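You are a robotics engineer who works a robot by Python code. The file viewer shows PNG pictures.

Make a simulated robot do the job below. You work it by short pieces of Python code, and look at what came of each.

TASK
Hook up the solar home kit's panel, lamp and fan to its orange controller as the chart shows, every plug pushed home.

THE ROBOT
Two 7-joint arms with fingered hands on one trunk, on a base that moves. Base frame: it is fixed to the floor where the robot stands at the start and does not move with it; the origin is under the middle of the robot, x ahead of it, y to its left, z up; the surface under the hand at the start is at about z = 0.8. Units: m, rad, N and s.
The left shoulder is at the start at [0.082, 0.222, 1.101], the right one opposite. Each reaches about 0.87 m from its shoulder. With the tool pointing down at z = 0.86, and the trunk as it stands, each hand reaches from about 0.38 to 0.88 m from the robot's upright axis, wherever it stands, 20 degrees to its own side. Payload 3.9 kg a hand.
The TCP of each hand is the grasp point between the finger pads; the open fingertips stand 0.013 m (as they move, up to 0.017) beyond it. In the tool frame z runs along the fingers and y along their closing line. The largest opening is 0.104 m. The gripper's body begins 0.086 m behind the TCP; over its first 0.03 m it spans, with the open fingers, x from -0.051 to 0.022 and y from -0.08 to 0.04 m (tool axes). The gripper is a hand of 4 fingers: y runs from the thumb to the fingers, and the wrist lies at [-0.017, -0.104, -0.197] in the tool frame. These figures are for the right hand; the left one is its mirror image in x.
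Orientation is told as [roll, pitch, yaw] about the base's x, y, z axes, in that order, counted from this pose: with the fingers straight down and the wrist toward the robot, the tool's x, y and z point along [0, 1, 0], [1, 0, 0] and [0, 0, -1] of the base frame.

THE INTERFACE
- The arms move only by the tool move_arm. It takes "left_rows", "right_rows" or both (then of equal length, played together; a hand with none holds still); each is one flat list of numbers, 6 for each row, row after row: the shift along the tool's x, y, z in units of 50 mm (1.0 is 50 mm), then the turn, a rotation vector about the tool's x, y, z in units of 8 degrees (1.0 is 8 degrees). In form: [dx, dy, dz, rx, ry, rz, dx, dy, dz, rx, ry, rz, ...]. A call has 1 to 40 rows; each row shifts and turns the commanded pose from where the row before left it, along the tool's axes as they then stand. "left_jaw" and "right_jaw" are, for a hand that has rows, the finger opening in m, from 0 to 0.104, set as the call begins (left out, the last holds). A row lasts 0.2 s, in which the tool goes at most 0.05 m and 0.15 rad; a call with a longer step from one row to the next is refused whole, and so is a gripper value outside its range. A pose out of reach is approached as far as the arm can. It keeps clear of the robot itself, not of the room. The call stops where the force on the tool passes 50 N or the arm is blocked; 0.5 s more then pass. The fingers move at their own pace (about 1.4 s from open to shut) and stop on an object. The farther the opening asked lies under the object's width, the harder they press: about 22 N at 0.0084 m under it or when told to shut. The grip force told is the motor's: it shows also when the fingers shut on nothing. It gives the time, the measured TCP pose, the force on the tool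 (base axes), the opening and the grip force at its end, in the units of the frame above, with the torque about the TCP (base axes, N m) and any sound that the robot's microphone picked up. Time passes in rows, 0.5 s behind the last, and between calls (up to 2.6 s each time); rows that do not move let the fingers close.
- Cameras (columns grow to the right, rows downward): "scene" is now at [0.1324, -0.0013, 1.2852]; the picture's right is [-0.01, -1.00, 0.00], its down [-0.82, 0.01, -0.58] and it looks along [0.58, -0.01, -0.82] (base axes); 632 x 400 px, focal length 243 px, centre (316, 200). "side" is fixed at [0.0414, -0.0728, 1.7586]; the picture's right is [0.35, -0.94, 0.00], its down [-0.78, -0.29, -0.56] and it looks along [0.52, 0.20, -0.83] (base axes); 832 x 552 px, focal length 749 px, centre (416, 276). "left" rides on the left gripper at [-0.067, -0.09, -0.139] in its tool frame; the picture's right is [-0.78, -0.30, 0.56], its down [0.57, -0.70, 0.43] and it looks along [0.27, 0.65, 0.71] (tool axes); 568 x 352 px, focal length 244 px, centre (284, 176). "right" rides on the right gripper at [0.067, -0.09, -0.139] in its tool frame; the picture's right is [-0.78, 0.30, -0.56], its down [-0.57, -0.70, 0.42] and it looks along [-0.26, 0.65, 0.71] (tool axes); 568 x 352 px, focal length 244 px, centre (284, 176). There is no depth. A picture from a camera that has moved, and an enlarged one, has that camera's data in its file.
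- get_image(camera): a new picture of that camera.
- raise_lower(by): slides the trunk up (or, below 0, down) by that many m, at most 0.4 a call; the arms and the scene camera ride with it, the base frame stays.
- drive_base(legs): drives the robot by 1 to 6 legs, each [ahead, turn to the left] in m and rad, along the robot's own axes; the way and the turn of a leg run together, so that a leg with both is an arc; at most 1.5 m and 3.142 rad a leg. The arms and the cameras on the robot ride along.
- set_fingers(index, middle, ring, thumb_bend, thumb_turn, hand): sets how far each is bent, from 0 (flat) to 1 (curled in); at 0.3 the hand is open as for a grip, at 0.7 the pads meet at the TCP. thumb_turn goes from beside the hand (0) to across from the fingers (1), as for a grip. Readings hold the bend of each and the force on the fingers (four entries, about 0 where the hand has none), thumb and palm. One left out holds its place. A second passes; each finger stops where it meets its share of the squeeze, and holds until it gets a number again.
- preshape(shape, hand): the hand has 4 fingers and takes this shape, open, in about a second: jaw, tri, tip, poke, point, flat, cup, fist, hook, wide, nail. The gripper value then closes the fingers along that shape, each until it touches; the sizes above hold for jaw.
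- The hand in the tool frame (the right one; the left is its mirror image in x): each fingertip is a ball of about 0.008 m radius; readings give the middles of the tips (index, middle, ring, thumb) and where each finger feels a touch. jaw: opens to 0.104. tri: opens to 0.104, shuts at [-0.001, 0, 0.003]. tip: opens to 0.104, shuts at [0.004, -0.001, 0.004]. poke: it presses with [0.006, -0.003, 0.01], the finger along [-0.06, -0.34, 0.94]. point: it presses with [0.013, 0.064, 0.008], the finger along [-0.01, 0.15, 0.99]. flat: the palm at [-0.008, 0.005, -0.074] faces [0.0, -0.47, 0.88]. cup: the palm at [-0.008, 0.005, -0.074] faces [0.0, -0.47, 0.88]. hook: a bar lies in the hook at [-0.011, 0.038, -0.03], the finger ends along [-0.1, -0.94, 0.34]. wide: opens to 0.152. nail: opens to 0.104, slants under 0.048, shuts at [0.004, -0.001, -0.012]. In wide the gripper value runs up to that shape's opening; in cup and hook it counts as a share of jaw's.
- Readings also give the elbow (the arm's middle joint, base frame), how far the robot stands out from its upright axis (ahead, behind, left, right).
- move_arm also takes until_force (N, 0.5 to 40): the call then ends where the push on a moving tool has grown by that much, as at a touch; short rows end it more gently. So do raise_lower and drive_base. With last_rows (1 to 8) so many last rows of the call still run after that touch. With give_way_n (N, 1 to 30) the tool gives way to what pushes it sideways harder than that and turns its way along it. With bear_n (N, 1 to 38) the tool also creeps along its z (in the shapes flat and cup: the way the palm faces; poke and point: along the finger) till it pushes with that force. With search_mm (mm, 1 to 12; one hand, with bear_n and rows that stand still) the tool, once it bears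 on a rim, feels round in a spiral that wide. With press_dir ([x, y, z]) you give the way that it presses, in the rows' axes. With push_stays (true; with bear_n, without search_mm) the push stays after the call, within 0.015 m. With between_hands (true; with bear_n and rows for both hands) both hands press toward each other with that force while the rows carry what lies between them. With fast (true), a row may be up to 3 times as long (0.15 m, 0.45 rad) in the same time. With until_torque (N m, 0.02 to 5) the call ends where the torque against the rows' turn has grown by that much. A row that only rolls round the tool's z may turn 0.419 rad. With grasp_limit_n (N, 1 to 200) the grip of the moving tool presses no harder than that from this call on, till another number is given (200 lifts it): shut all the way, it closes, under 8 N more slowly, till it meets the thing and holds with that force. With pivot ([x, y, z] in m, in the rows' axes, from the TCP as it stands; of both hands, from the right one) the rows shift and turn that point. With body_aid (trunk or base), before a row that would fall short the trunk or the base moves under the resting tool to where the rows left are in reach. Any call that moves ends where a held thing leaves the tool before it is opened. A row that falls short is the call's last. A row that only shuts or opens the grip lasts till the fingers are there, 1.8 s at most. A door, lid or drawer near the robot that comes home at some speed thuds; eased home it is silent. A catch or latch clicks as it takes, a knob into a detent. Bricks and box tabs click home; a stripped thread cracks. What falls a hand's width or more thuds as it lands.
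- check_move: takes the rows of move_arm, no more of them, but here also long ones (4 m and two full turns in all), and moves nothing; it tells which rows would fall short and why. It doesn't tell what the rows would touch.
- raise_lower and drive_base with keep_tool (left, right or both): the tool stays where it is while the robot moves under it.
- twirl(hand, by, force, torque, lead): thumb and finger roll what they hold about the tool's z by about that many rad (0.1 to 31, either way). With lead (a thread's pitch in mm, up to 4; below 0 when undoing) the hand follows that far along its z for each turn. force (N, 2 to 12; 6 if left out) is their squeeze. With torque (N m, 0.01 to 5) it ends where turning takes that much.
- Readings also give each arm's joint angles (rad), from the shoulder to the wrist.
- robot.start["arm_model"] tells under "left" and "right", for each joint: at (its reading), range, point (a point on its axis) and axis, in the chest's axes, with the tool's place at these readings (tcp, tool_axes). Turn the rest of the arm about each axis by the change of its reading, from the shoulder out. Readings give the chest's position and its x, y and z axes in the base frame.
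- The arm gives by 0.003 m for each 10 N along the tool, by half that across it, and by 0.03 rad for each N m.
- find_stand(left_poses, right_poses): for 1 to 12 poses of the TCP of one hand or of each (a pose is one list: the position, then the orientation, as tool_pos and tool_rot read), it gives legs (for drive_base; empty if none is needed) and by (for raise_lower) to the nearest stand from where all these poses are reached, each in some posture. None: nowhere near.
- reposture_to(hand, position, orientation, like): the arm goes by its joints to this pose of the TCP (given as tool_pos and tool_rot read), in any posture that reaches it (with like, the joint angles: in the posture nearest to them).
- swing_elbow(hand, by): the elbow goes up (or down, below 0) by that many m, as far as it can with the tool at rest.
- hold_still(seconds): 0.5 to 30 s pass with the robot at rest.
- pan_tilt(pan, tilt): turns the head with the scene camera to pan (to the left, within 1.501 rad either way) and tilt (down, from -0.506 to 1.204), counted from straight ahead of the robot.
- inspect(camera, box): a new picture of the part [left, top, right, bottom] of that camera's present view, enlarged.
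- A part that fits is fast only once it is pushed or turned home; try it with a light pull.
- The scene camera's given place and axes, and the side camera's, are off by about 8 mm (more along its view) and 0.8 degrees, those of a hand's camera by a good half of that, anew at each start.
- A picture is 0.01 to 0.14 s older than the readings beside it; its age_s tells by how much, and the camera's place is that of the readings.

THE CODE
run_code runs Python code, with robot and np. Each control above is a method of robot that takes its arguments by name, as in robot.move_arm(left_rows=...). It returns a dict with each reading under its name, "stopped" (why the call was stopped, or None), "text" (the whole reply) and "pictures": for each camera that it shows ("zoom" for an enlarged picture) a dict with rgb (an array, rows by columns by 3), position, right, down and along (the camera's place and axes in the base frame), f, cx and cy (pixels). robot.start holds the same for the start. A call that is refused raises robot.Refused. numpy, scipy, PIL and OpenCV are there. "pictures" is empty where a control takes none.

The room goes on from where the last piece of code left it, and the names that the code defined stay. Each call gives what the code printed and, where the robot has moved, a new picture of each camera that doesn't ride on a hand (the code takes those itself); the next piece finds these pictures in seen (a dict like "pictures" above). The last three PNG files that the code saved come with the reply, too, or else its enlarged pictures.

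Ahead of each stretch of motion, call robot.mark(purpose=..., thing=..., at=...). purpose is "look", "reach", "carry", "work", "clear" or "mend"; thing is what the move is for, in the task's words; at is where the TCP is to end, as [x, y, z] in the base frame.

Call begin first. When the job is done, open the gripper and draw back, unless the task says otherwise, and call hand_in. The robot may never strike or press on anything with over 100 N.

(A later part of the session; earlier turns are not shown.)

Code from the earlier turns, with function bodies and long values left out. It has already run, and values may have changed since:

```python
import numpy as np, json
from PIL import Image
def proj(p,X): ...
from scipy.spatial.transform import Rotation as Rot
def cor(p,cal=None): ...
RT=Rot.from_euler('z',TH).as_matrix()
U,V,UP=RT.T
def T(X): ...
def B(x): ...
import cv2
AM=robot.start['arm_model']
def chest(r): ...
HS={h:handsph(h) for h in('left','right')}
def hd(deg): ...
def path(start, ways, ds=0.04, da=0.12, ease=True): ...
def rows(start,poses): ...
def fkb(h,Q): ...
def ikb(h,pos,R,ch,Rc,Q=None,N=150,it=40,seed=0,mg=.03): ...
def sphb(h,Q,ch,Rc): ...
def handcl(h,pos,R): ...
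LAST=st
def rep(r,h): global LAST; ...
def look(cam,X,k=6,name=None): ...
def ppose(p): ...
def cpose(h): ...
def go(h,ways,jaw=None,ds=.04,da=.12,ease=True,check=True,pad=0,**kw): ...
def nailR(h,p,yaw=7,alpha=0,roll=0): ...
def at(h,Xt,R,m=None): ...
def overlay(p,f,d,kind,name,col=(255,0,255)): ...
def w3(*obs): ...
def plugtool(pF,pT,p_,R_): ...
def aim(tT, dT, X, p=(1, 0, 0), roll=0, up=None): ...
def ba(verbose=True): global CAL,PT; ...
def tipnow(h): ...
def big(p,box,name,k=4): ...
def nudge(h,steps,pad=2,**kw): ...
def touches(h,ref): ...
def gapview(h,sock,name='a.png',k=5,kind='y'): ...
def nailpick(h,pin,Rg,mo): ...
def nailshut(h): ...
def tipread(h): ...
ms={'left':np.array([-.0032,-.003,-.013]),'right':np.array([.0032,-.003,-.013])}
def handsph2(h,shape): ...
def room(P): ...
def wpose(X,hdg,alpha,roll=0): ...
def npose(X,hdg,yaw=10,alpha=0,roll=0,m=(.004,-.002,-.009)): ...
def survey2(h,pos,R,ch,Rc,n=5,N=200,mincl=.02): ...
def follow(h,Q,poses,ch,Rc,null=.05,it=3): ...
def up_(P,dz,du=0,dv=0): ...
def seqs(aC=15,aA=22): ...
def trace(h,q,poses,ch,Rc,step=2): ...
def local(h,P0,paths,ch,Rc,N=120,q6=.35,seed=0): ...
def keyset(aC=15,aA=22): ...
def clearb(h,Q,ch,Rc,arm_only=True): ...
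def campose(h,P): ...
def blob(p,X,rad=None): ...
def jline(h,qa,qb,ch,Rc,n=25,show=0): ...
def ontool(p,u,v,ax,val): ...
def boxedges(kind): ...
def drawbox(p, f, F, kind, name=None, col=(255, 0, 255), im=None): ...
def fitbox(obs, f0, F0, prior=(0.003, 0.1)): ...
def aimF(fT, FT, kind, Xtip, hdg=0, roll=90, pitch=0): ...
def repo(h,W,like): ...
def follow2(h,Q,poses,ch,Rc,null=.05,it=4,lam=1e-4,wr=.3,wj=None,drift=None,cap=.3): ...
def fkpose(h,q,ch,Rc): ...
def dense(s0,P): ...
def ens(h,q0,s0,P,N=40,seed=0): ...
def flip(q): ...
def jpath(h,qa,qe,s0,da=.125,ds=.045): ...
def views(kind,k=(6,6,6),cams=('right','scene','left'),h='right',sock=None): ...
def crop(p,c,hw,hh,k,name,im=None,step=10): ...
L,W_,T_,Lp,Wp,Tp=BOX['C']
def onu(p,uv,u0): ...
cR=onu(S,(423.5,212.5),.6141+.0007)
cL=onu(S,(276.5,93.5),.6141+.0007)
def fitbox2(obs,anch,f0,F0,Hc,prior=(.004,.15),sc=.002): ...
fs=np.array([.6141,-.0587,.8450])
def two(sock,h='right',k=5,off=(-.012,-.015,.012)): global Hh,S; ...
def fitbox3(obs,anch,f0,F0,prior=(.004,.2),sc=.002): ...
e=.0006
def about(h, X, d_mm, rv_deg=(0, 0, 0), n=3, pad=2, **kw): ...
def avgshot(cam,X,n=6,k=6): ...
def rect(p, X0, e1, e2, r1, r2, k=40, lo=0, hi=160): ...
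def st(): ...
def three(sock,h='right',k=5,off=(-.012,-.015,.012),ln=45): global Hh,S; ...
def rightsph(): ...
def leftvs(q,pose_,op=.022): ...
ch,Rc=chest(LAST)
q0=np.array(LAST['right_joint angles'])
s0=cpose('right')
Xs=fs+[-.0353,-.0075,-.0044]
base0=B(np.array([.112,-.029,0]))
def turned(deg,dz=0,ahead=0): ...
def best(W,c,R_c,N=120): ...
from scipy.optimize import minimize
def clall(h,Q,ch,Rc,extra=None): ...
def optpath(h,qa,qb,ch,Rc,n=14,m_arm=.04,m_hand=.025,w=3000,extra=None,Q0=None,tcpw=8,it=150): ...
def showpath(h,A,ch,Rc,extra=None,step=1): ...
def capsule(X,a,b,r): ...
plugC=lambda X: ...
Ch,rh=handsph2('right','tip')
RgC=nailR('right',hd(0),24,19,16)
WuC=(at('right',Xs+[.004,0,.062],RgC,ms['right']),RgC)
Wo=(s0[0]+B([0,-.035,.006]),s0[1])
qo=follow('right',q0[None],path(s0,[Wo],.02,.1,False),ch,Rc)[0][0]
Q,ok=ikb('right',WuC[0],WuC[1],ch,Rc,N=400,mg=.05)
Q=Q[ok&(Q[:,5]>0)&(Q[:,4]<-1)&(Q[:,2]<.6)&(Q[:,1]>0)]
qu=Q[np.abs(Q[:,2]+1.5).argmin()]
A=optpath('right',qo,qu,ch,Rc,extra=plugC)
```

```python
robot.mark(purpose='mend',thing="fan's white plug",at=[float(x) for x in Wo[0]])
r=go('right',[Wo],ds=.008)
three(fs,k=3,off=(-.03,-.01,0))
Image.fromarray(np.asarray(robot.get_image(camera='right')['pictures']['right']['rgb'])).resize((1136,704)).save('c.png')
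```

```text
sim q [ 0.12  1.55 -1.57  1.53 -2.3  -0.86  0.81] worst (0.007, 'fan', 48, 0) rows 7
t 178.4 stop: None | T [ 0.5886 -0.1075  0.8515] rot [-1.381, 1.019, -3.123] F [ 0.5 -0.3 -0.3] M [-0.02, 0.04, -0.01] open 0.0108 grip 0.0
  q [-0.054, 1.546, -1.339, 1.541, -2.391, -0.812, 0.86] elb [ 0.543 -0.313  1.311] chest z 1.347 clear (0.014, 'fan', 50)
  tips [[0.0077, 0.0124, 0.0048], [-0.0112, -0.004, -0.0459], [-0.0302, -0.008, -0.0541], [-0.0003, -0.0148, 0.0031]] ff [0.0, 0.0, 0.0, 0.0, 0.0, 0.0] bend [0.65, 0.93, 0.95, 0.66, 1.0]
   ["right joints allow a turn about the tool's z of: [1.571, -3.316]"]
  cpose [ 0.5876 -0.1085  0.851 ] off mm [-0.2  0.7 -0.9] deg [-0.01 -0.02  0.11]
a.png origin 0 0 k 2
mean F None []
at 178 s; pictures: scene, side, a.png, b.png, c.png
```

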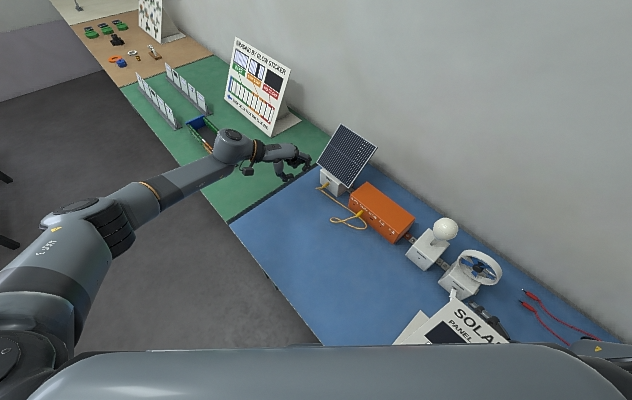

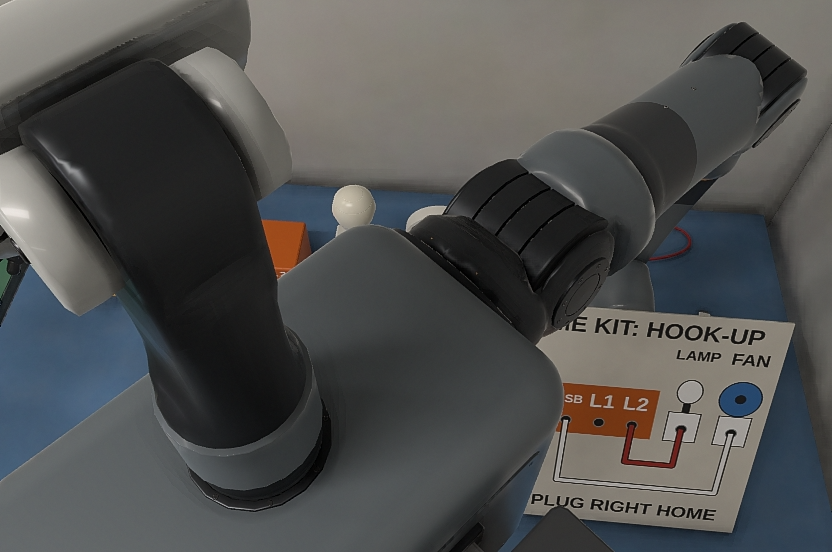

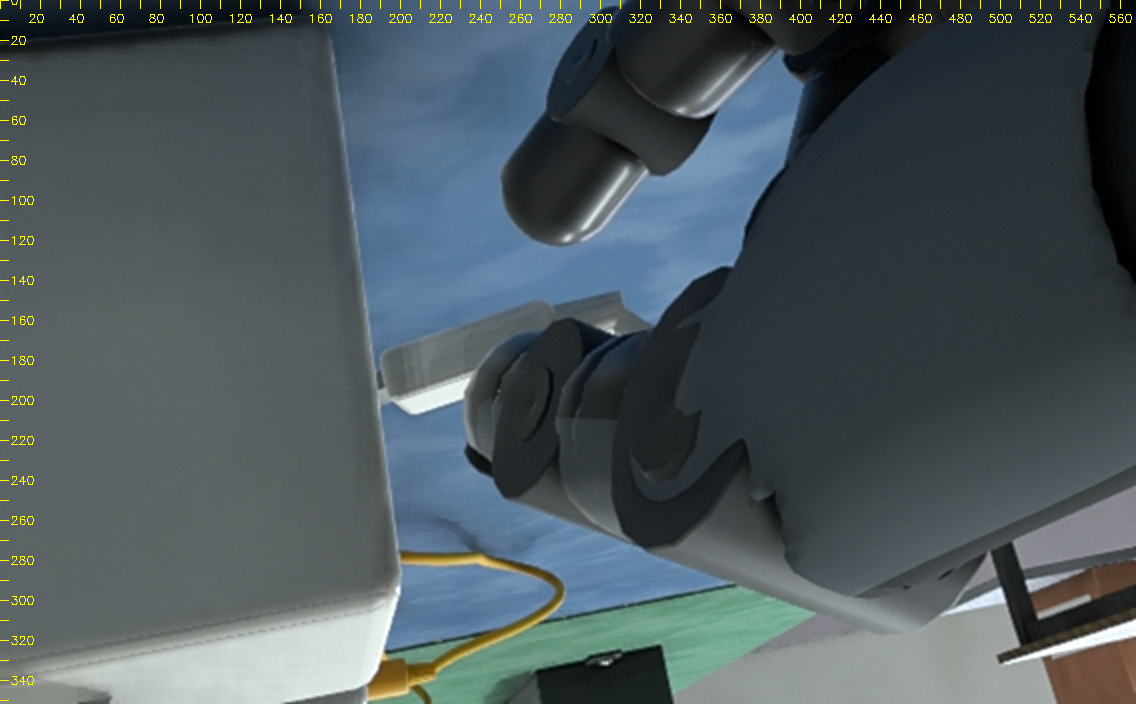

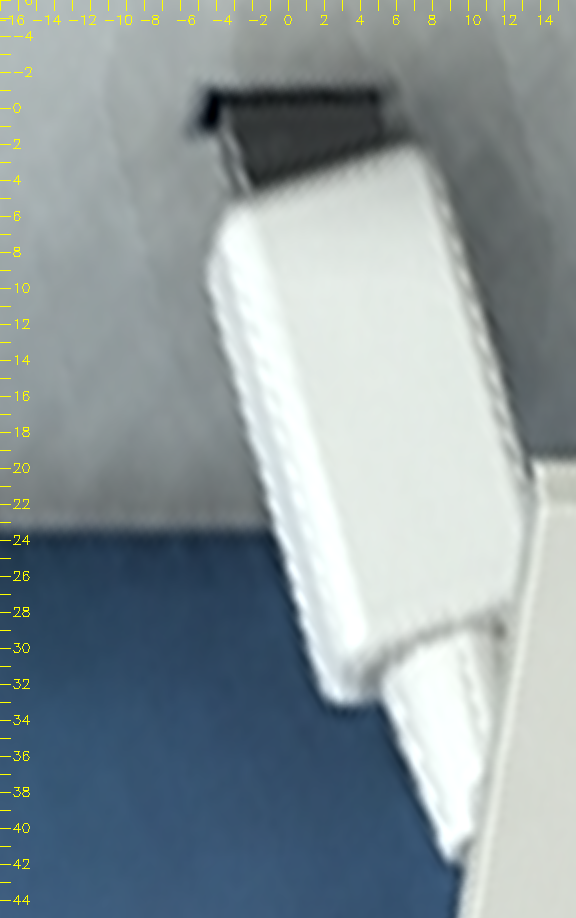

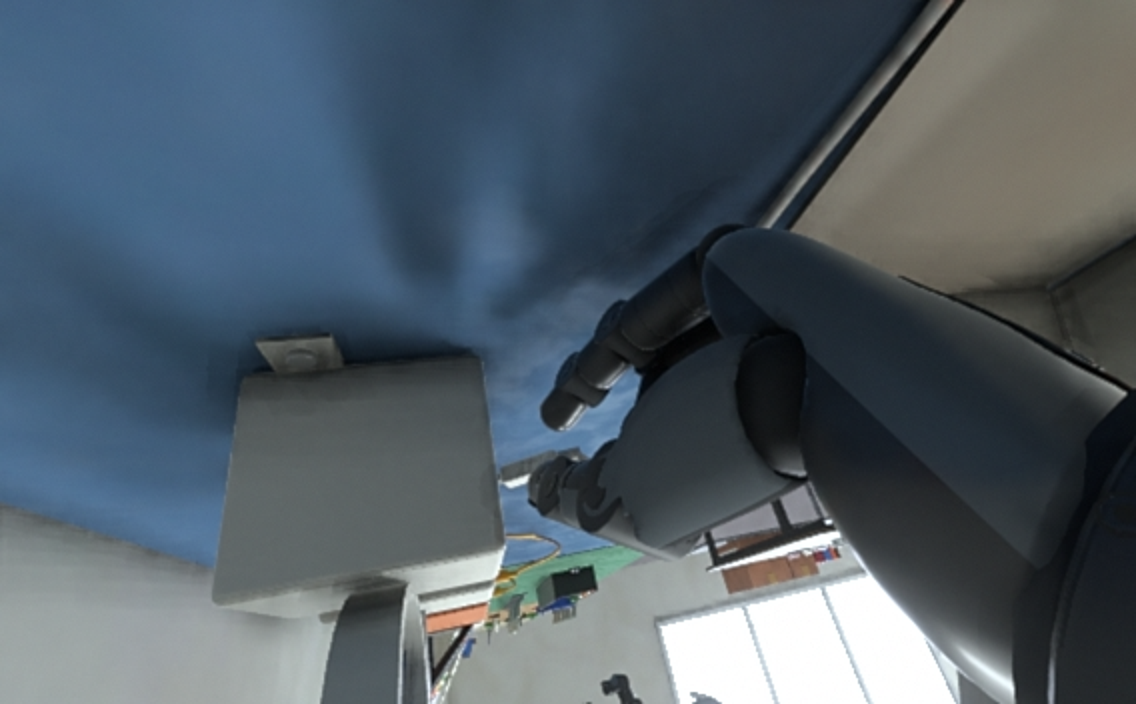

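```python
s0=cpose('right');q0=np.array(LAST['right_joint angles']);ch,Rc=chest(LAST)
axC=np.array([np.cos(np.radians(16))*np.cos(np.radians(7)),np.sin(np.radians(16)),np.sin(np.radians(7))]);axC/=np.linalg.norm(axC)
Xs=fs+[0,-.0007,0]-axC*.0363;print(Xs-fs)
plugC=lambda X:{'plug':capsule(X,fs,fs-axC*.04,.008),'cable':np.minimum(capsule(X,fs-axC*.04,[.55,-.09,.85],.004),capsule(X,[.55,-.09,.85],[.52,-.17,.815],.004))}
RgC=nailR('right',hd(8),24,19,16);WuC=(at('right',Xs+[.004,0,.066],RgC,ms['right']),RgC)
Q,ok=ikb('right',WuC[0],WuC[1],ch,Rc,N=400,mg=.05);Q=Q[ok&(Q[:,5]>0)&(Q[:,4]<-1)&(Q[:,2]<.6)&(Q[:,1]>0)];qu=Q[np.abs(Q[:,2]+1.4).argmin()]
A=optpath('right',q0,qu,ch,Rc,extra=plugC,w=4000,m_arm=.035,m_hand=.025,tcpw=20);showpath('right',A,ch,Rc,plugC)
def qpath(h,A,s0,da=.125,ds=.04,Wend=None):
    from scipy.interpolate import CubicSpline
    cs=CubicSpline(np.linspace(0,1,len(A)),A,bc_type='natural');f0=fkpose(h,A[0],ch,Rc);dp=s0[0]-f0[0];dR=Rot.from_matrix(s0[1]@f0[1].T).as_rotvec()
    S=np.linspace(0,1,301);F=[fkpose(h,cs(s),ch,Rc) for s in S]
    c=np.r_[0,np.cumsum([max(np.linalg.norm(b[0]-a[0])/ds,np.linalg.norm(Rot.from_matrix(b[1]@a[1].T).as_rotvec())/da) for a,b in zip(F,F[1:])])]
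    n=int(np.ceil(c[-1]+1));t=np.r_[.5,np.arange(1,n-1)+.5,n-1]/(n-1)*c[-1];o=[]
    for s in np.interp(t,c,S):
        p,R=fkpose(h,cs(s),ch,Rc);o.append((p+dp*(1-s),Rot.from_rotvec(dR*max(0,1-4*s)).as_matrix()@R))
    return o
def enscheck(h,q0,s0,P,extra=None):
    H=ens(h,q0,s0,P,N=20);d,ks=clall(h,H.reshape(-1,7),ch,Rc,extra);d=d[:,:19].reshape(len(H),H.shape[1],-1,len(ks)).min(2);m=d.min((0,2))
    F=H[-1];print('rows',len(P),'end',np.median(F,0).round(2),'sd',F.std(0).round(2),'arm clearance min/10%%/median %.3f %.3f %.3f'%(m.min(),np.quantile(m,.1),np.median(m)),ks[d.min((0,1)).argmin()],'max step',np.abs(np.diff(H,axis=0)).max().round(2));return H
P=qpath('right',A,s0);H=enscheck('right',q0,s0,P,plugC)
print(robot.check_move(right_rows=rows(s0,P))['text'])
```

```text
[-0.0346 -0.0107 -0.0044]
0 [ 0.588 -0.108  0.85 ] [-0.05  1.55 -1.34  1.54 -2.39 -0.81  0.86] arm 0.060 chart hand 0.007 cable
1 [ 0.58  -0.116  0.87 ] [-0.03  1.65 -1.37  1.64 -2.43 -0.75  0.81] arm 0.048 chart hand 0.023 fan
2 [ 0.578 -0.103  0.884] [ 0.02  1.72 -1.37  1.74 -2.46 -0.68  0.77] arm 0.041 chart hand 0.025 fan
3 [ 0.578 -0.09   0.898] [ 0.07  1.78 -1.38  1.82 -2.47 -0.59  0.74] arm 0.035 chart hand 0.025 fan
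4 [ 0.583 -0.078  0.914] [ 0.12  1.84 -1.38  1.91 -2.48 -0.5   0.7 ] arm 0.034 chart hand 0.024 fan
5 [ 0.592 -0.069  0.924] [ 0.17  1.9  -1.39  1.98 -2.44 -0.38  0.68] arm 0.034 chart hand 0.024 fan
6 [ 0.598 -0.063  0.928] [ 0.22  1.93 -1.39  2.04 -2.39 -0.24  0.65] arm 0.034 chart hand 0.025 fan
7 [ 0.601 -0.059  0.928] [ 0.26  1.95 -1.39  2.1  -2.33 -0.1   0.63] arm 0.034 chart hand 0.025 ring
8 [ 0.6   -0.055  0.927] [ 0.31  1.96 -1.4   2.15 -2.27  0.05  0.61] arm 0.034 chart hand 0.025 fan
9 [ 0.595 -0.053  0.925] [ 0.36  1.95 -1.4   2.18 -2.21  0.2   0.59] arm 0.035 chart hand 0.025 fan
10 [ 0.589 -0.053  0.92 ] [ 0.41  1.92 -1.41  2.2  -2.16  0.36  0.57] arm 0.035 chart hand 0.025 fan
11 [ 0.584 -0.054  0.915] [ 0.46  1.88 -1.41  2.2  -2.11  0.51  0.55] arm 0.035 chart hand 0.025 fan
12 [ 0.581 -0.056  0.909] [ 0.5   1.83 -1.42  2.19 -2.08  0.66  0.54] arm 0.035 chart hand 0.025 fan
13 [ 0.58  -0.058  0.905] [ 0.55  1.78 -1.43  2.17 -2.04  0.81  0.52] arm 0.035 chart hand 0.025 fan
14 [ 0.579 -0.062  0.902] [ 0.59  1.72 -1.44  2.14 -2.02  0.95  0.5 ] arm 0.034 chart hand 0.024 fan
15 [ 0.584 -0.067  0.893] [ 0.62  1.64 -1.45  2.09 -2.04  1.09  0.48] arm 0.027 chart hand 0.018 fan
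rows 13 end [ 0.44  1.63 -1.25  2.09 -2.05  1.13  0.45] sd [0.18 0.01 0.2  0.   0.01 0.04 0.03] arm clearance min/10%/median 0.027 0.027 0.027 chart max step 0.39
every row is in reach
right fingertips at the last pose, as now bent (base frame): [[0.589, 0.086, 0.886], [0.56, 0.084, 0.935], [0.54, 0.085, 0.94], [0.581, 0.111, 0.897]]
at 178 s; pictures: scene, side
```

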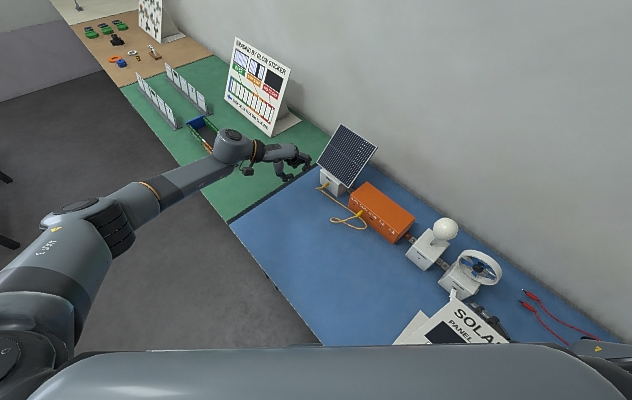

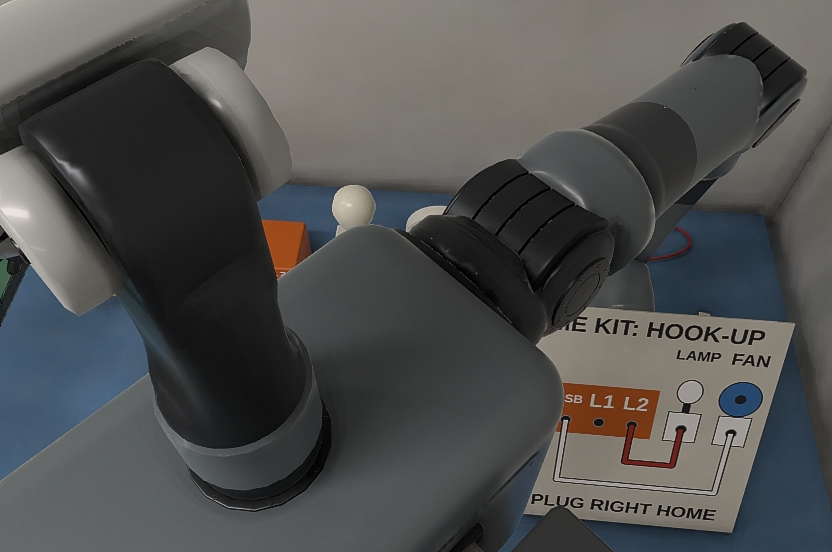

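```python
robot.mark(purpose='reach',thing="fan's white plug",at=[float(x) for x in WuC[0]])
r=robot.move_arm(right_rows=rows(s0,P));rep(r,'right')
HS['right']=handsph2('right','nail')
if r['stopped'] is None and r['right_joint angles'][5]>.8:
    r=robot.preshape(shape='nail',hand='right');rep(r,'right')
Hh=look('right',B(fs+[-.03,-.008,0]),4,None);crop(Hh,(284,176),284,176,2,'a.png')
S=avgshot('scene',B(fs),3);Image.fromarray(rect(S,fs,(0,-1,0),(-1,0,0),(-16,24),(-6,45),18,10,215)).save('b.png')
Image.fromarray(np.asarray(robot.get_image(camera='right')['pictures']['right']['rgb'])).resize((1136,704)).save('c.png')
```

```text
t 181.4 stop: None | T [ 0.583  -0.0664  0.8953] rot [0.188, 0.388, -1.583] F [ 0.1 -0.7 -0.3] M [-0.02, 0.04, 0.0] open 0.0108 grip 0.1
  q [0.314, 1.621, -1.103, 2.093, -2.058, 1.155, 0.433] elb [ 0.576 -0.277  1.348] chest z 1.347 clear (0.018, 'fan', 49)
  tips [[0.0077, 0.0124, 0.0048], [-0.0112, -0.004, -0.0459], [-0.0302, -0.008, -0.0541], [-0.0003, -0.0148, 0.0031]] ff [0.0, 0.0, 0.0, 0.0, 0.1, 0.0] bend [0.65, 0.93, 0.95, 0.66, 1.0]
   ["right joints allow a turn about the tool's z of: [5.934, -1.047]"]
t 182.3 stop: None | T [ 0.5832 -0.0667  0.8954] rot [0.189, 0.39, -1.583] F [1.2 0.2 0. ] M [-0.03, 0.0, 0.0] open 0.0986 grip 0.1
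  q [0.314, 1.623, -1.103, 2.093, -2.059, 1.155, 0.436] elb [ 0.576 -0.277  1.348] chest z 1.347 clear (0.027, 'chart', 16)
  tips [[0.012, 0.0585, 0.0034], [-0.0112, -0.004, -0.0459], [-0.0302, -0.008, -0.0541], [-0.0005, -0.0589, 0.0015]] ff [0.1, 0.0, 0.0, 0.1, 0.0, 0.0] bend [0.32, 0.93, 0.95, 0.3, 0.98]
a.png origin 0 0 k 2
at 182 s; pictures: scene, side, a.png, b.png, c.png
```

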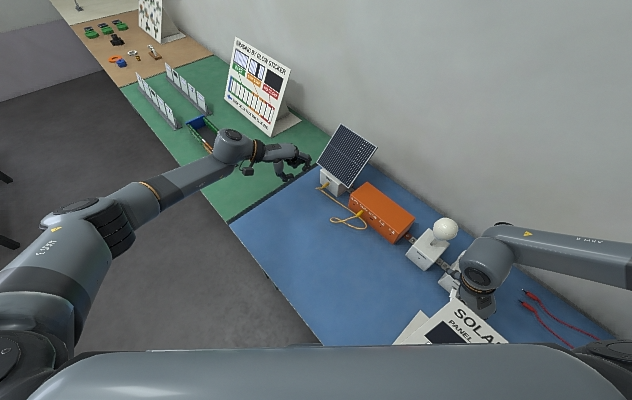

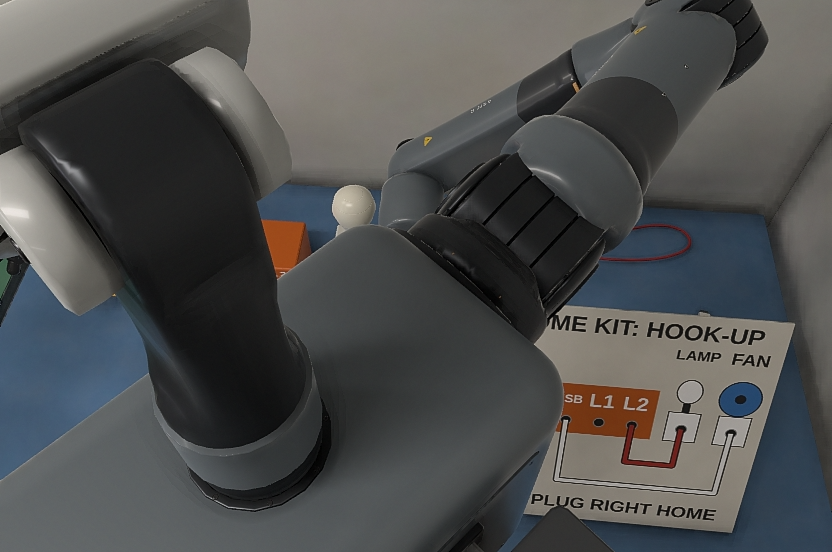

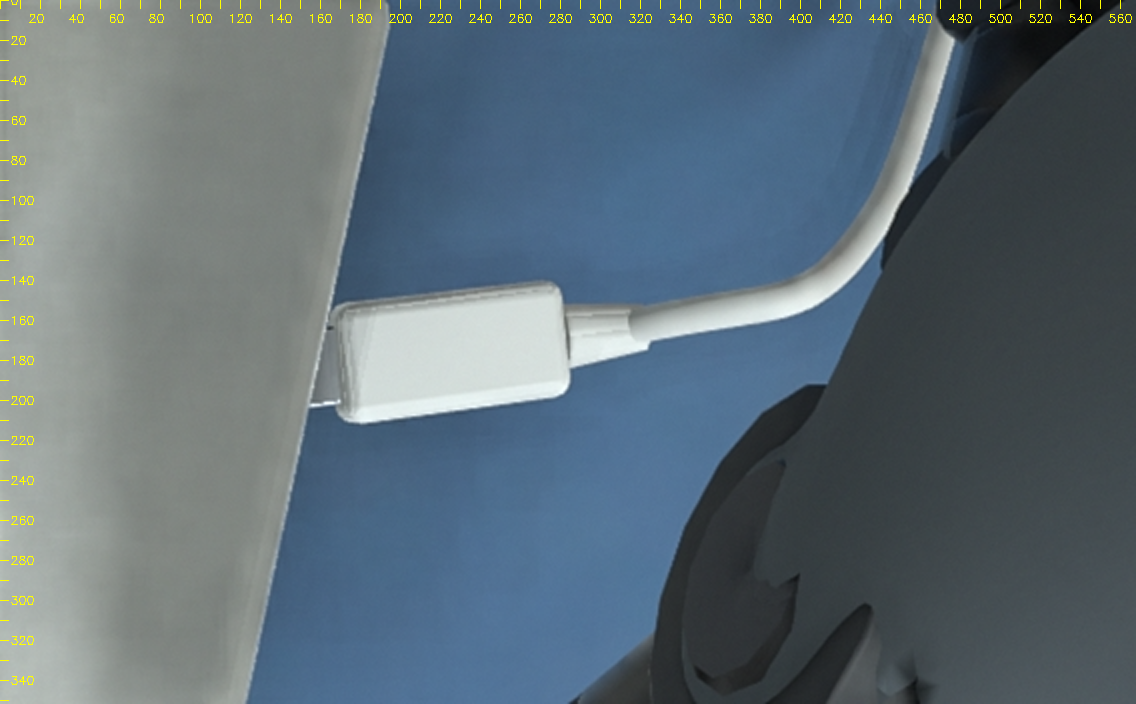

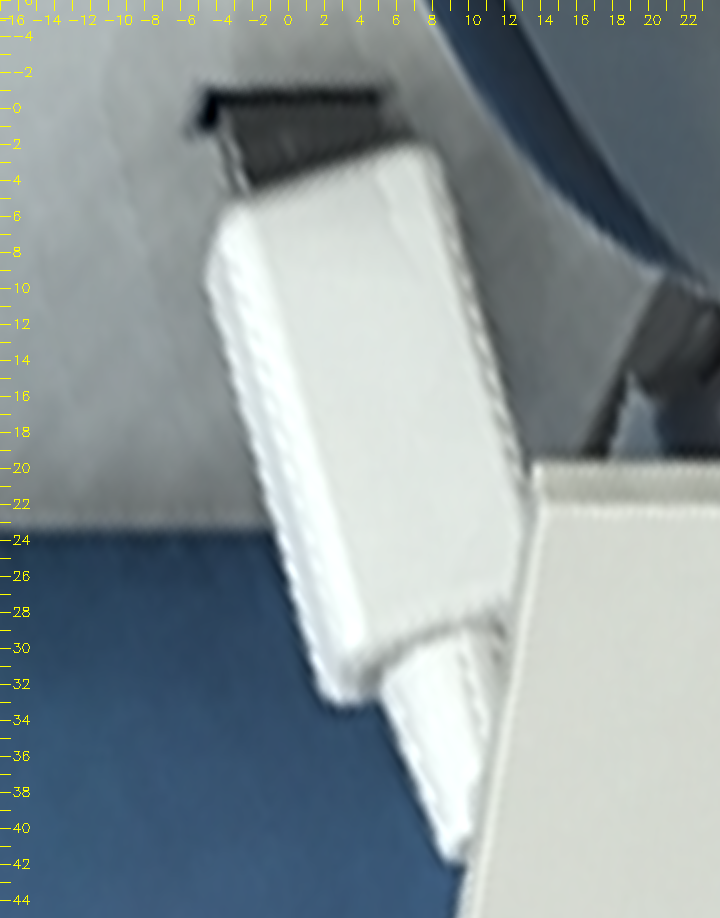

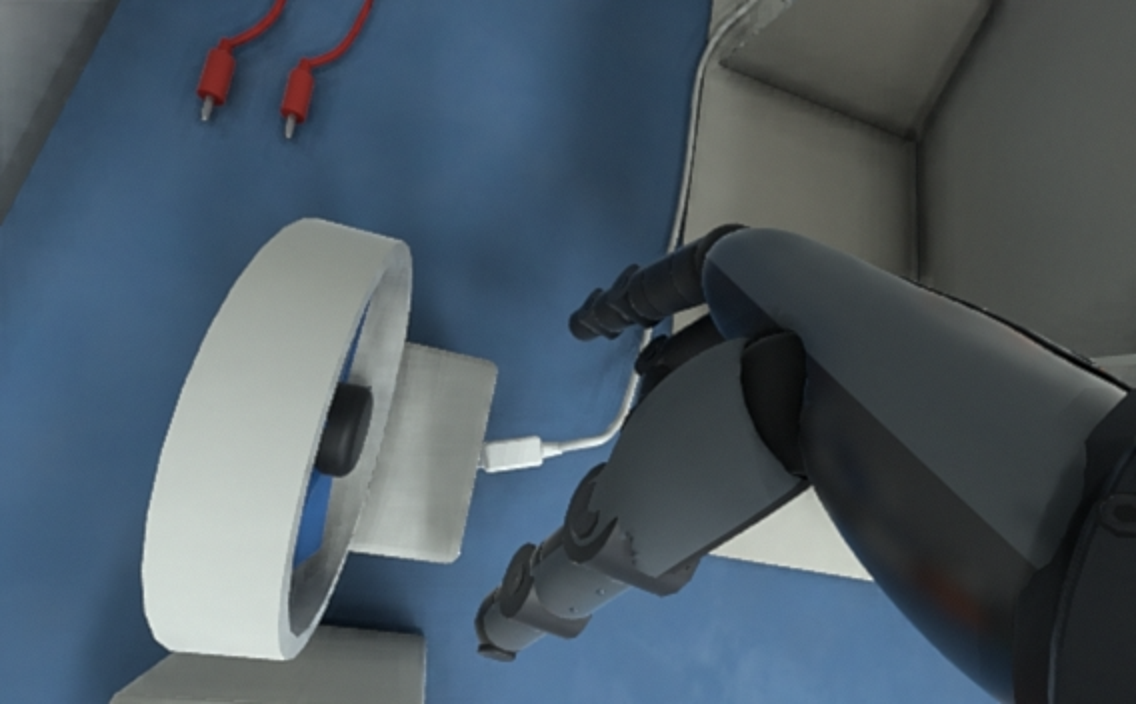

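```python
def rpx(p,X0,a,b): return proj(cor(p),B(np.array(X0)+[-b*1e-3,-a*1e-3,0]))
Hw=robot.get_image(camera='right')['pictures']['right'];Hw['cam']='right'
F0=np.c_[B(axC),B(np.cross(axC,[0,0,1])/np.linalg.norm(np.cross(axC,[0,0,1]))),np.zeros(3)];F0[:,2]=np.cross(F0[:,0],F0[:,1])
obs=[(Hh,(0,W_/2,-T_/2),165.5,151.5),(Hh,(-L,W_/2,-T_/2),280,139.5),(Hh,(-L,-W_/2,T_/2),286,198.5),(Hh,(0,-W_/2,T_/2),169.5,213),
(S,(-e,-W_/2+e,-T_/2+e),*rpx(S,fs,-2.7,6.1)),(S,(-e,W_/2-e,-T_/2+e),*rpx(S,fs,7.4,2.6)),(S,(-L+e,-W_/2+e,-T_/2+e),*rpx(S,fs,3.9,30.3))]
Hc=look('right',B(cR+[0,.03,0]),2.5,None);crop(Hc,(284,176),284,176,2,'a.png');print(proj(cor(Hc),B(cR)),proj(cor(Hc),B(cL)))
f,F,co=fitbox3(obs,[],B(fs-axC*.0043),F0)
print('front',(T(f)-fs)*1e3,'pinch',(T(f-F[:,0]*.032)-fs)*1e3)
crop(Hh,(284,176),284,176,2,'b.png',drawbox(Hh,f-co,F,'C'))
```

```text
a.png origin 0 0 k 2
[303.9982  80.0851] [251.1678 328.3173]
res [ 1.4  0.5  0.3 -0.3 -2.2 -0.3  0.5  0.3 -0.7 -0.4 -0.2  1.2  1.  -0.9] 
sd mm/deg [1.2 0.3 2. ] [3.6 2.3 0.9] cam off [-1.2  0.7 -1.3] hdg 17.6 pitch 2.7 roll 94.2
front [-6.3883 -1.1969  1.0488] pinch [-36.8587 -10.8572  -0.4454]
b.png origin 0 0 k 2
at 182 s; pictures: a.png, b.png
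```

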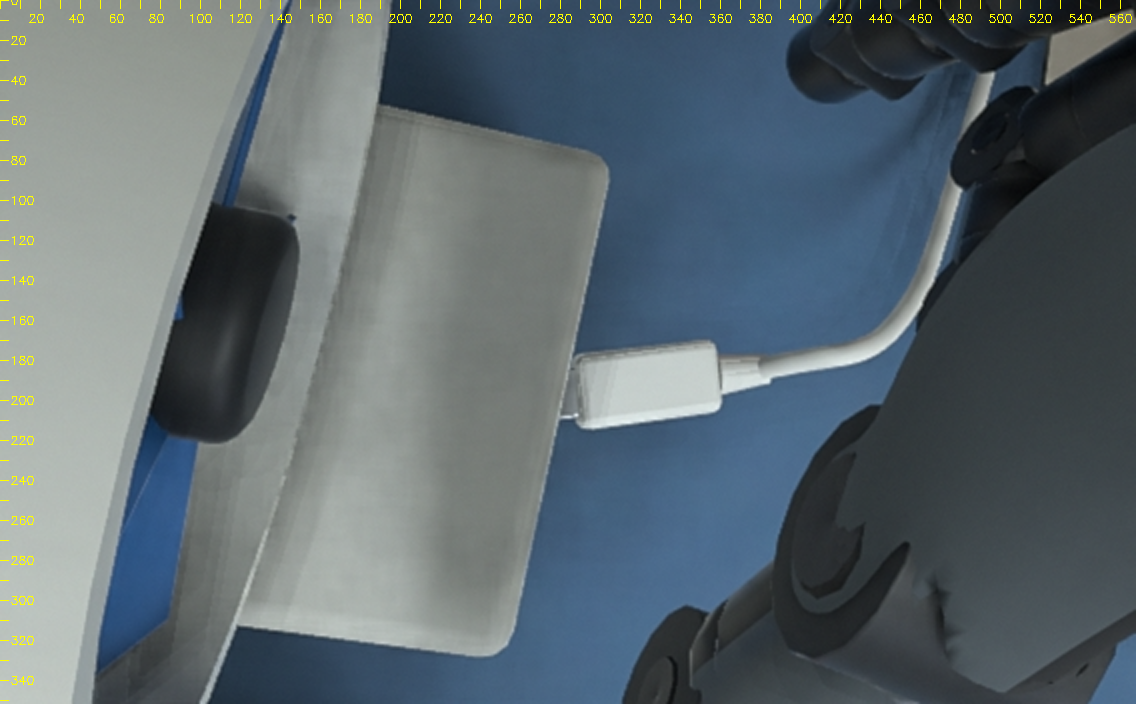

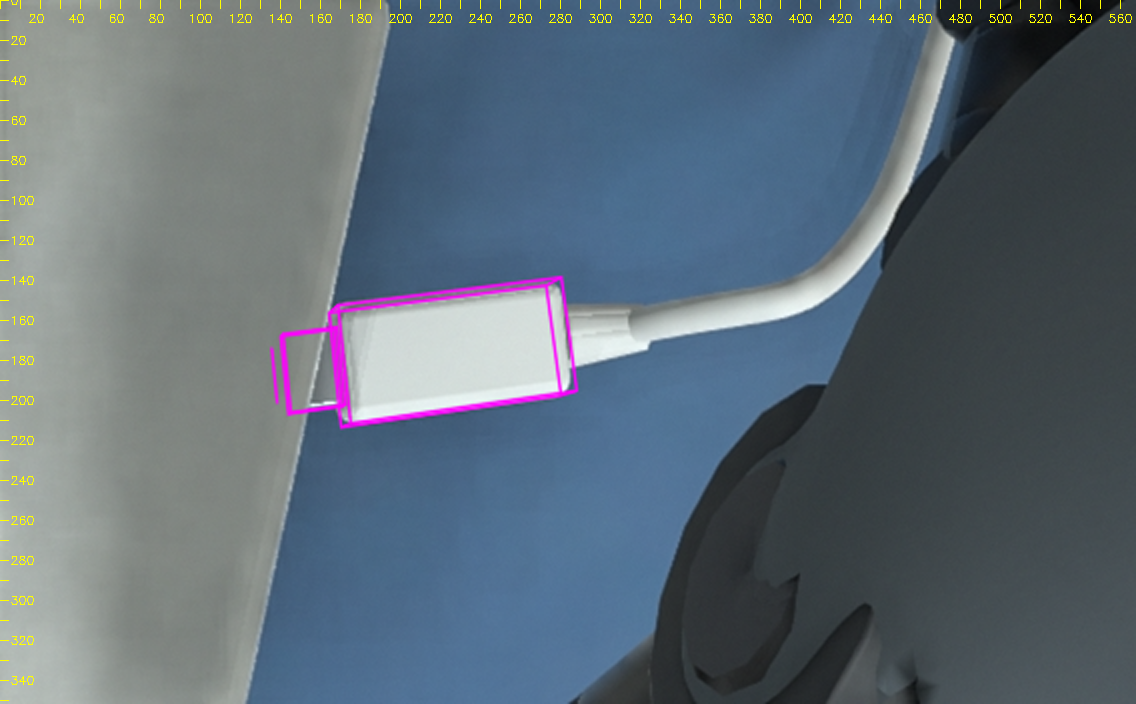

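```python
Xs=fs+[-.0352,-.011,-.0043];RgC=nailR('right',hd(8),24,19,16);Wg=(at('right',Xs,RgC,ms['right']),RgC);ch,Rc=chest(LAST)
s0=cpose('right');Wm=(Wg[0]-RgC[:,2]*.028,RgC)
P=path(s0,[Wm],.007,.1,True)+path(Wm,[Wg],.007,.1,True);H=enscheck('right',LAST['right_joint angles'],s0,P);print(min([handcl('right',*w)[0] for w in P],key=lambda x:x[1]))
robot.mark(purpose='reach',thing="fan's white plug",at=[float(x) for x in Wg[0]])
r=go('right',[Wm],jaw=.021,ds=.007,check=False)
Hh=look('right',B(Xs),4,None);p_,R_=cpose('right');t=np.array(LAST['right_fingertips'])
im=drawbox(Hh,B(fs+[0,-.0007,0]-axC*.0046),F0,'C')
for i in(0,3):
    c=Wg[0]+RgC@t[i];q=cor(Hh);d_=(c-np.array(q['position']))@np.array(q['along']);cv2.circle(im,tuple((proj(q,c)*16).astype(int)),int(.008/d_*q['f']*16),(0,255,0),1,cv2.LINE_AA,4)
crop(Hh,(284,176),284,176,2,'a.png',im)
```

```text
rows 16 end [ 0.36  1.44 -1.25  1.92 -2.17  1.09  0.47] sd [0.2  0.03 0.24 0.   0.04 0.07 0.06] arm clearance min/10%/median -0.001 -0.001 -0.001 chart max step 0.02
('ring', 0.009)
t 184.6 stop: None | T [ 0.5726 -0.076   0.8494] rot [0.189, 0.39, -1.583] F [ 0.7 -0.3 -0.5] M [0.01, -0.01, 0.02] open 0.022 grip 0.0
  q [0.269, 1.51, -1.145, 2.009, -2.168, 1.122, 0.473] elb [ 0.578 -0.272  1.311] chest z 1.347 clear (-0.001, 'chart', 16)
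  tips [[0.0089, 0.0169, -0.0125], [-0.0103, -0.0033, -0.0465], [-0.0296, -0.0068, -0.0555], [0.0009, -0.0203, -0.0132]] ff [0.1, 0.0, 0.0, 0.0, 0.1, 0.0] bend [0.72, 0.93, 0.95, 0.5, 1.0]
   ["right joints allow a turn about the tool's z of: [4.014, -0.873]"]
  cpose [ 0.5708 -0.0762  0.8511] off mm [-0.1 -0.4 -1.5] deg [ 0.14 -0.15 -0.14]
a.png origin 0 0 k 2
at 185 s; pictures: scene, side, a.png
```

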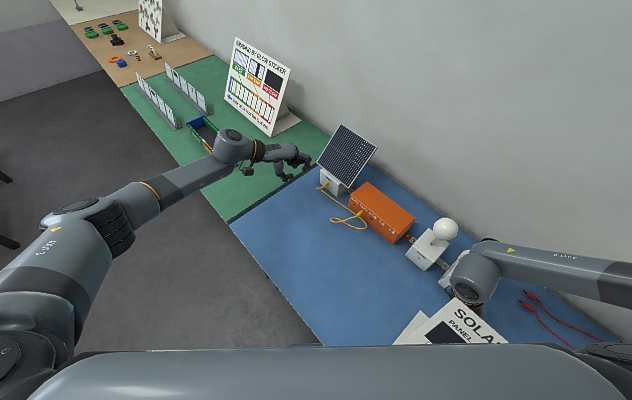

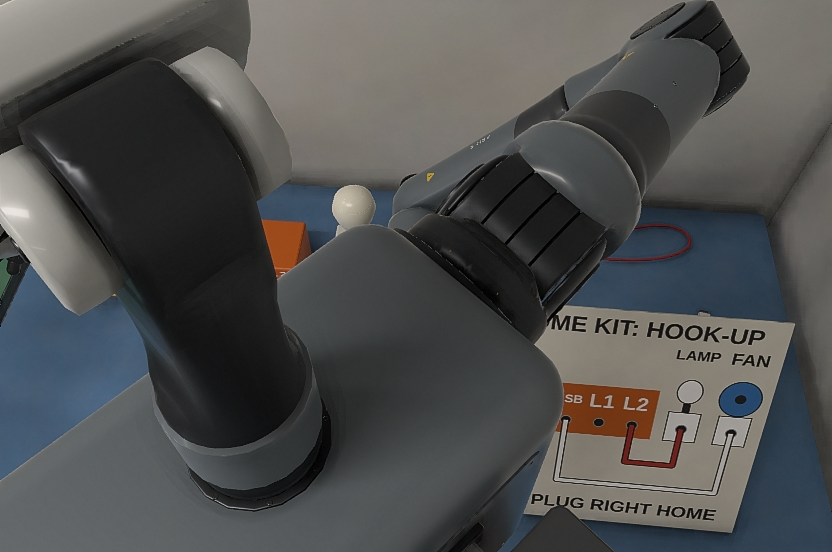

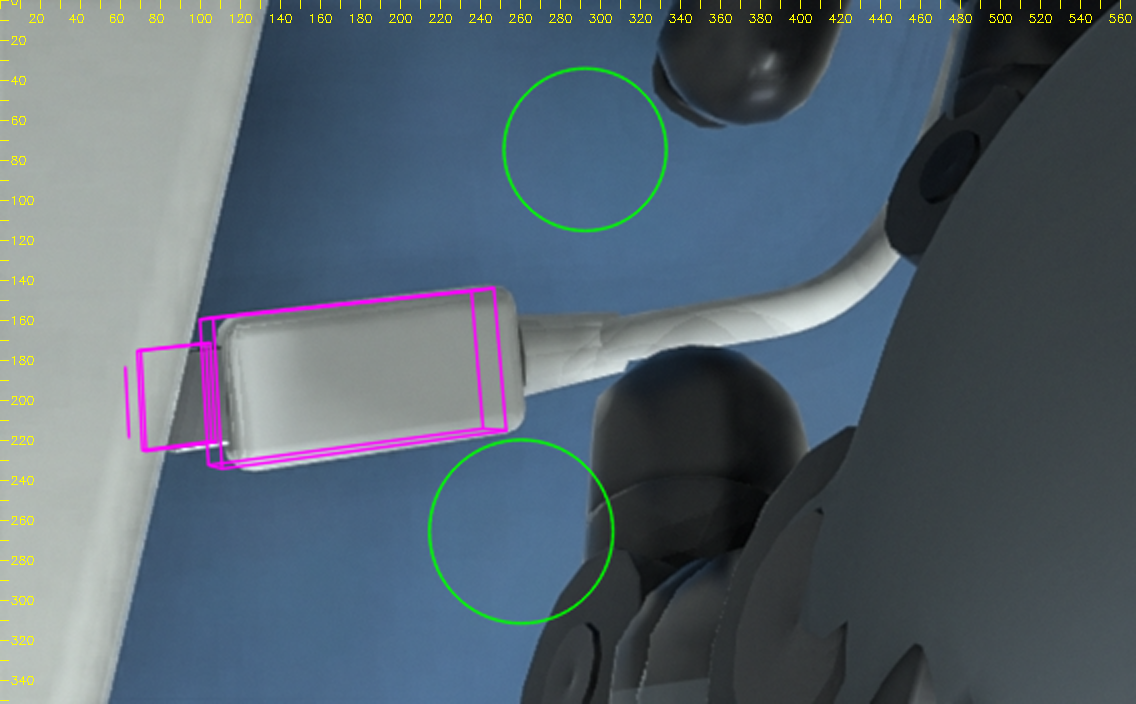

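```python
s0=cpose('right');q0=np.array(LAST['right_joint angles'])
look('scene',B([.469,-.031,1.066]),4,'a.png')
for hdg,yaw,alpha in((0,24,19),(0,24,16),(0,27,19),(0,28,22)):
    R1=nailR('right',hd(hdg),yaw,alpha,16);W1=(at('right',fs+[-.039,-.009,-.004],R1,ms['right']),R1);W2_=(at('right',fs+[-.038,0,-.003],R1,ms['right']),R1);W3_=(at('right',fs+[-.030,0,0],R1,ms['right']),R1)
    P=path(s0,[W1],.007,.1,False)+[W2_,W3_];Q,err,cl,who,mg,spd,H=follow('right',q0[None],P,ch,Rc)
    print(hdg,yaw,alpha,[(round(float(h_[1][0]),3),h_[2][0]) for h_ in H],[handcl('right',*w)[0] for w in P[-3:]])
```

```text
0 24 19 [(0.001, 'chart'), (0.005, 'chart'), (0.009, 'chart'), (0.014, 'chart'), (0.017, 'chart'), (0.023, 'chart')] [('ring', 0.01), ('ring', 0.011), ('ring', 0.011)]
0 24 16 [(0.004, 'chart'), (0.009, 'chart'), (0.015, 'chart'), (0.02, 'ring'), (0.023, 'ring'), (0.024, 'ring')] [('ring', 0.004), ('ring', 0.005), ('ring', 0.008)]
0 27 19 [(0.002, 'chart'), (0.007, 'chart'), (0.012, 'chart'), (0.018, 'chart'), (0.02, 'chart'), (0.025, 'ring')] [('ring', 0.008), ('ring', 0.008), ('ring', 0.009)]
0 28 22 [(0.0, 'chart'), (0.003, 'chart'), (0.007, 'chart'), (0.011, 'chart'), (0.014, 'chart'), (0.02, 'chart')] [('ring', 0.014), ('ring', 0.014), ('fan', 0.011)]
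at 185 s; pictures: a.png
```

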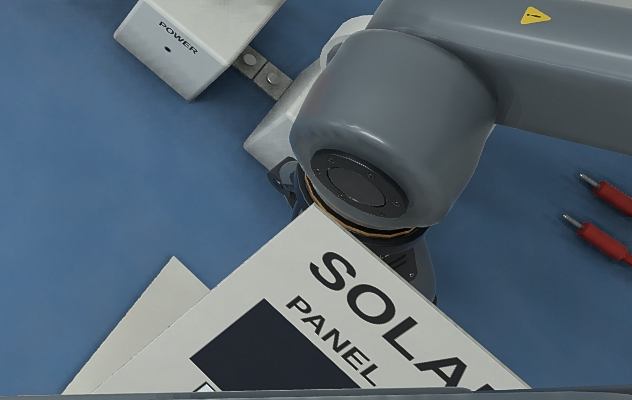

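```python
R1=nailR('right',hd(0),26,20,16);W1=(at('right',fs+[-.0395,-.0095,-.004],R1,ms['right']),R1)
robot.mark(purpose='reach',thing="fan's white plug",at=[float(x) for x in W1[0]])
r=go('right',[W1],ds=.007,pad=1,until_force=2)
def topv(X,k=5,name='a.png',h='right'):
    global Hh,p_,R_,t
    Hh=look(h,B(X),k,None);p_,R_=cpose(h);t=np.array(LAST[h+'_fingertips']);im=np.ascontiguousarray(np.asarray(Hh['rgb'])).copy();q=cor(Hh)
    cv2.line(im,*[tuple((proj(q,B(sockNow+[d,0,0]))*16).astype(int)) for d in(0,-.05)],(0,255,0),1,cv2.LINE_AA,4)
    crop(Hh,(284,176),284,176,2,name,im);print('index',((T(p_+R_@t[0])-sockNow)*1e3).round(1),'thumb',((T(p_+R_@t[3])-sockNow)*1e3).round(1));st()
sockNow=fs;topv(fs+[-.025,-.004,0])
S=avgshot('scene',B(fs),3);Image.fromarray(rect(S,fs,(0,-1,0),(-1,0,0),(-24,24),(-6,45),18,10,215)).save('b.png')
```

```text
sim q [ 0.29  1.42 -1.15  1.9  -2.13  1.12  0.59] worst (-0.001, 'chart', 16, 0) rows 6
t 186.2 stop: None | T [ 0.5742 -0.0643  0.8278] rot [0.192, 0.394, -1.746] F [-1.2 -1.4  0. ] M [0.05, 0.0, 0.05] open 0.0219 grip 0.1
  q [0.272, 1.405, -1.129, 1.899, -2.135, 1.141, 0.578] elb [ 0.573 -0.261  1.284] chest z 1.347 clear (0.011, 'ring', 35)
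  tips [[0.009, 0.0178, -0.0123], [-0.0103, -0.0033, -0.0465], [-0.0299, -0.0068, -0.0545], [0.0013, -0.0189, -0.0129]] ff [0.1, 0.1, 0.1, 0.0, 0.0, 0.1] bend [0.72, 0.93, 0.95, 0.5, 1.0]
   ["right joints allow a turn about the tool's z of: [3.665, -1.047]"]
  cpose [ 0.5744 -0.0645  0.8266] off mm [-0.7  1.2 -0.9] deg [-0.45  0.26  0.36]
a.png origin 0 0 k 2
index [-43.5 -28.2 -12.5] thumb [-35.3   5.9   0.8]
mean F None []
at 186 s; pictures: scene, side, a.png, b.png
```

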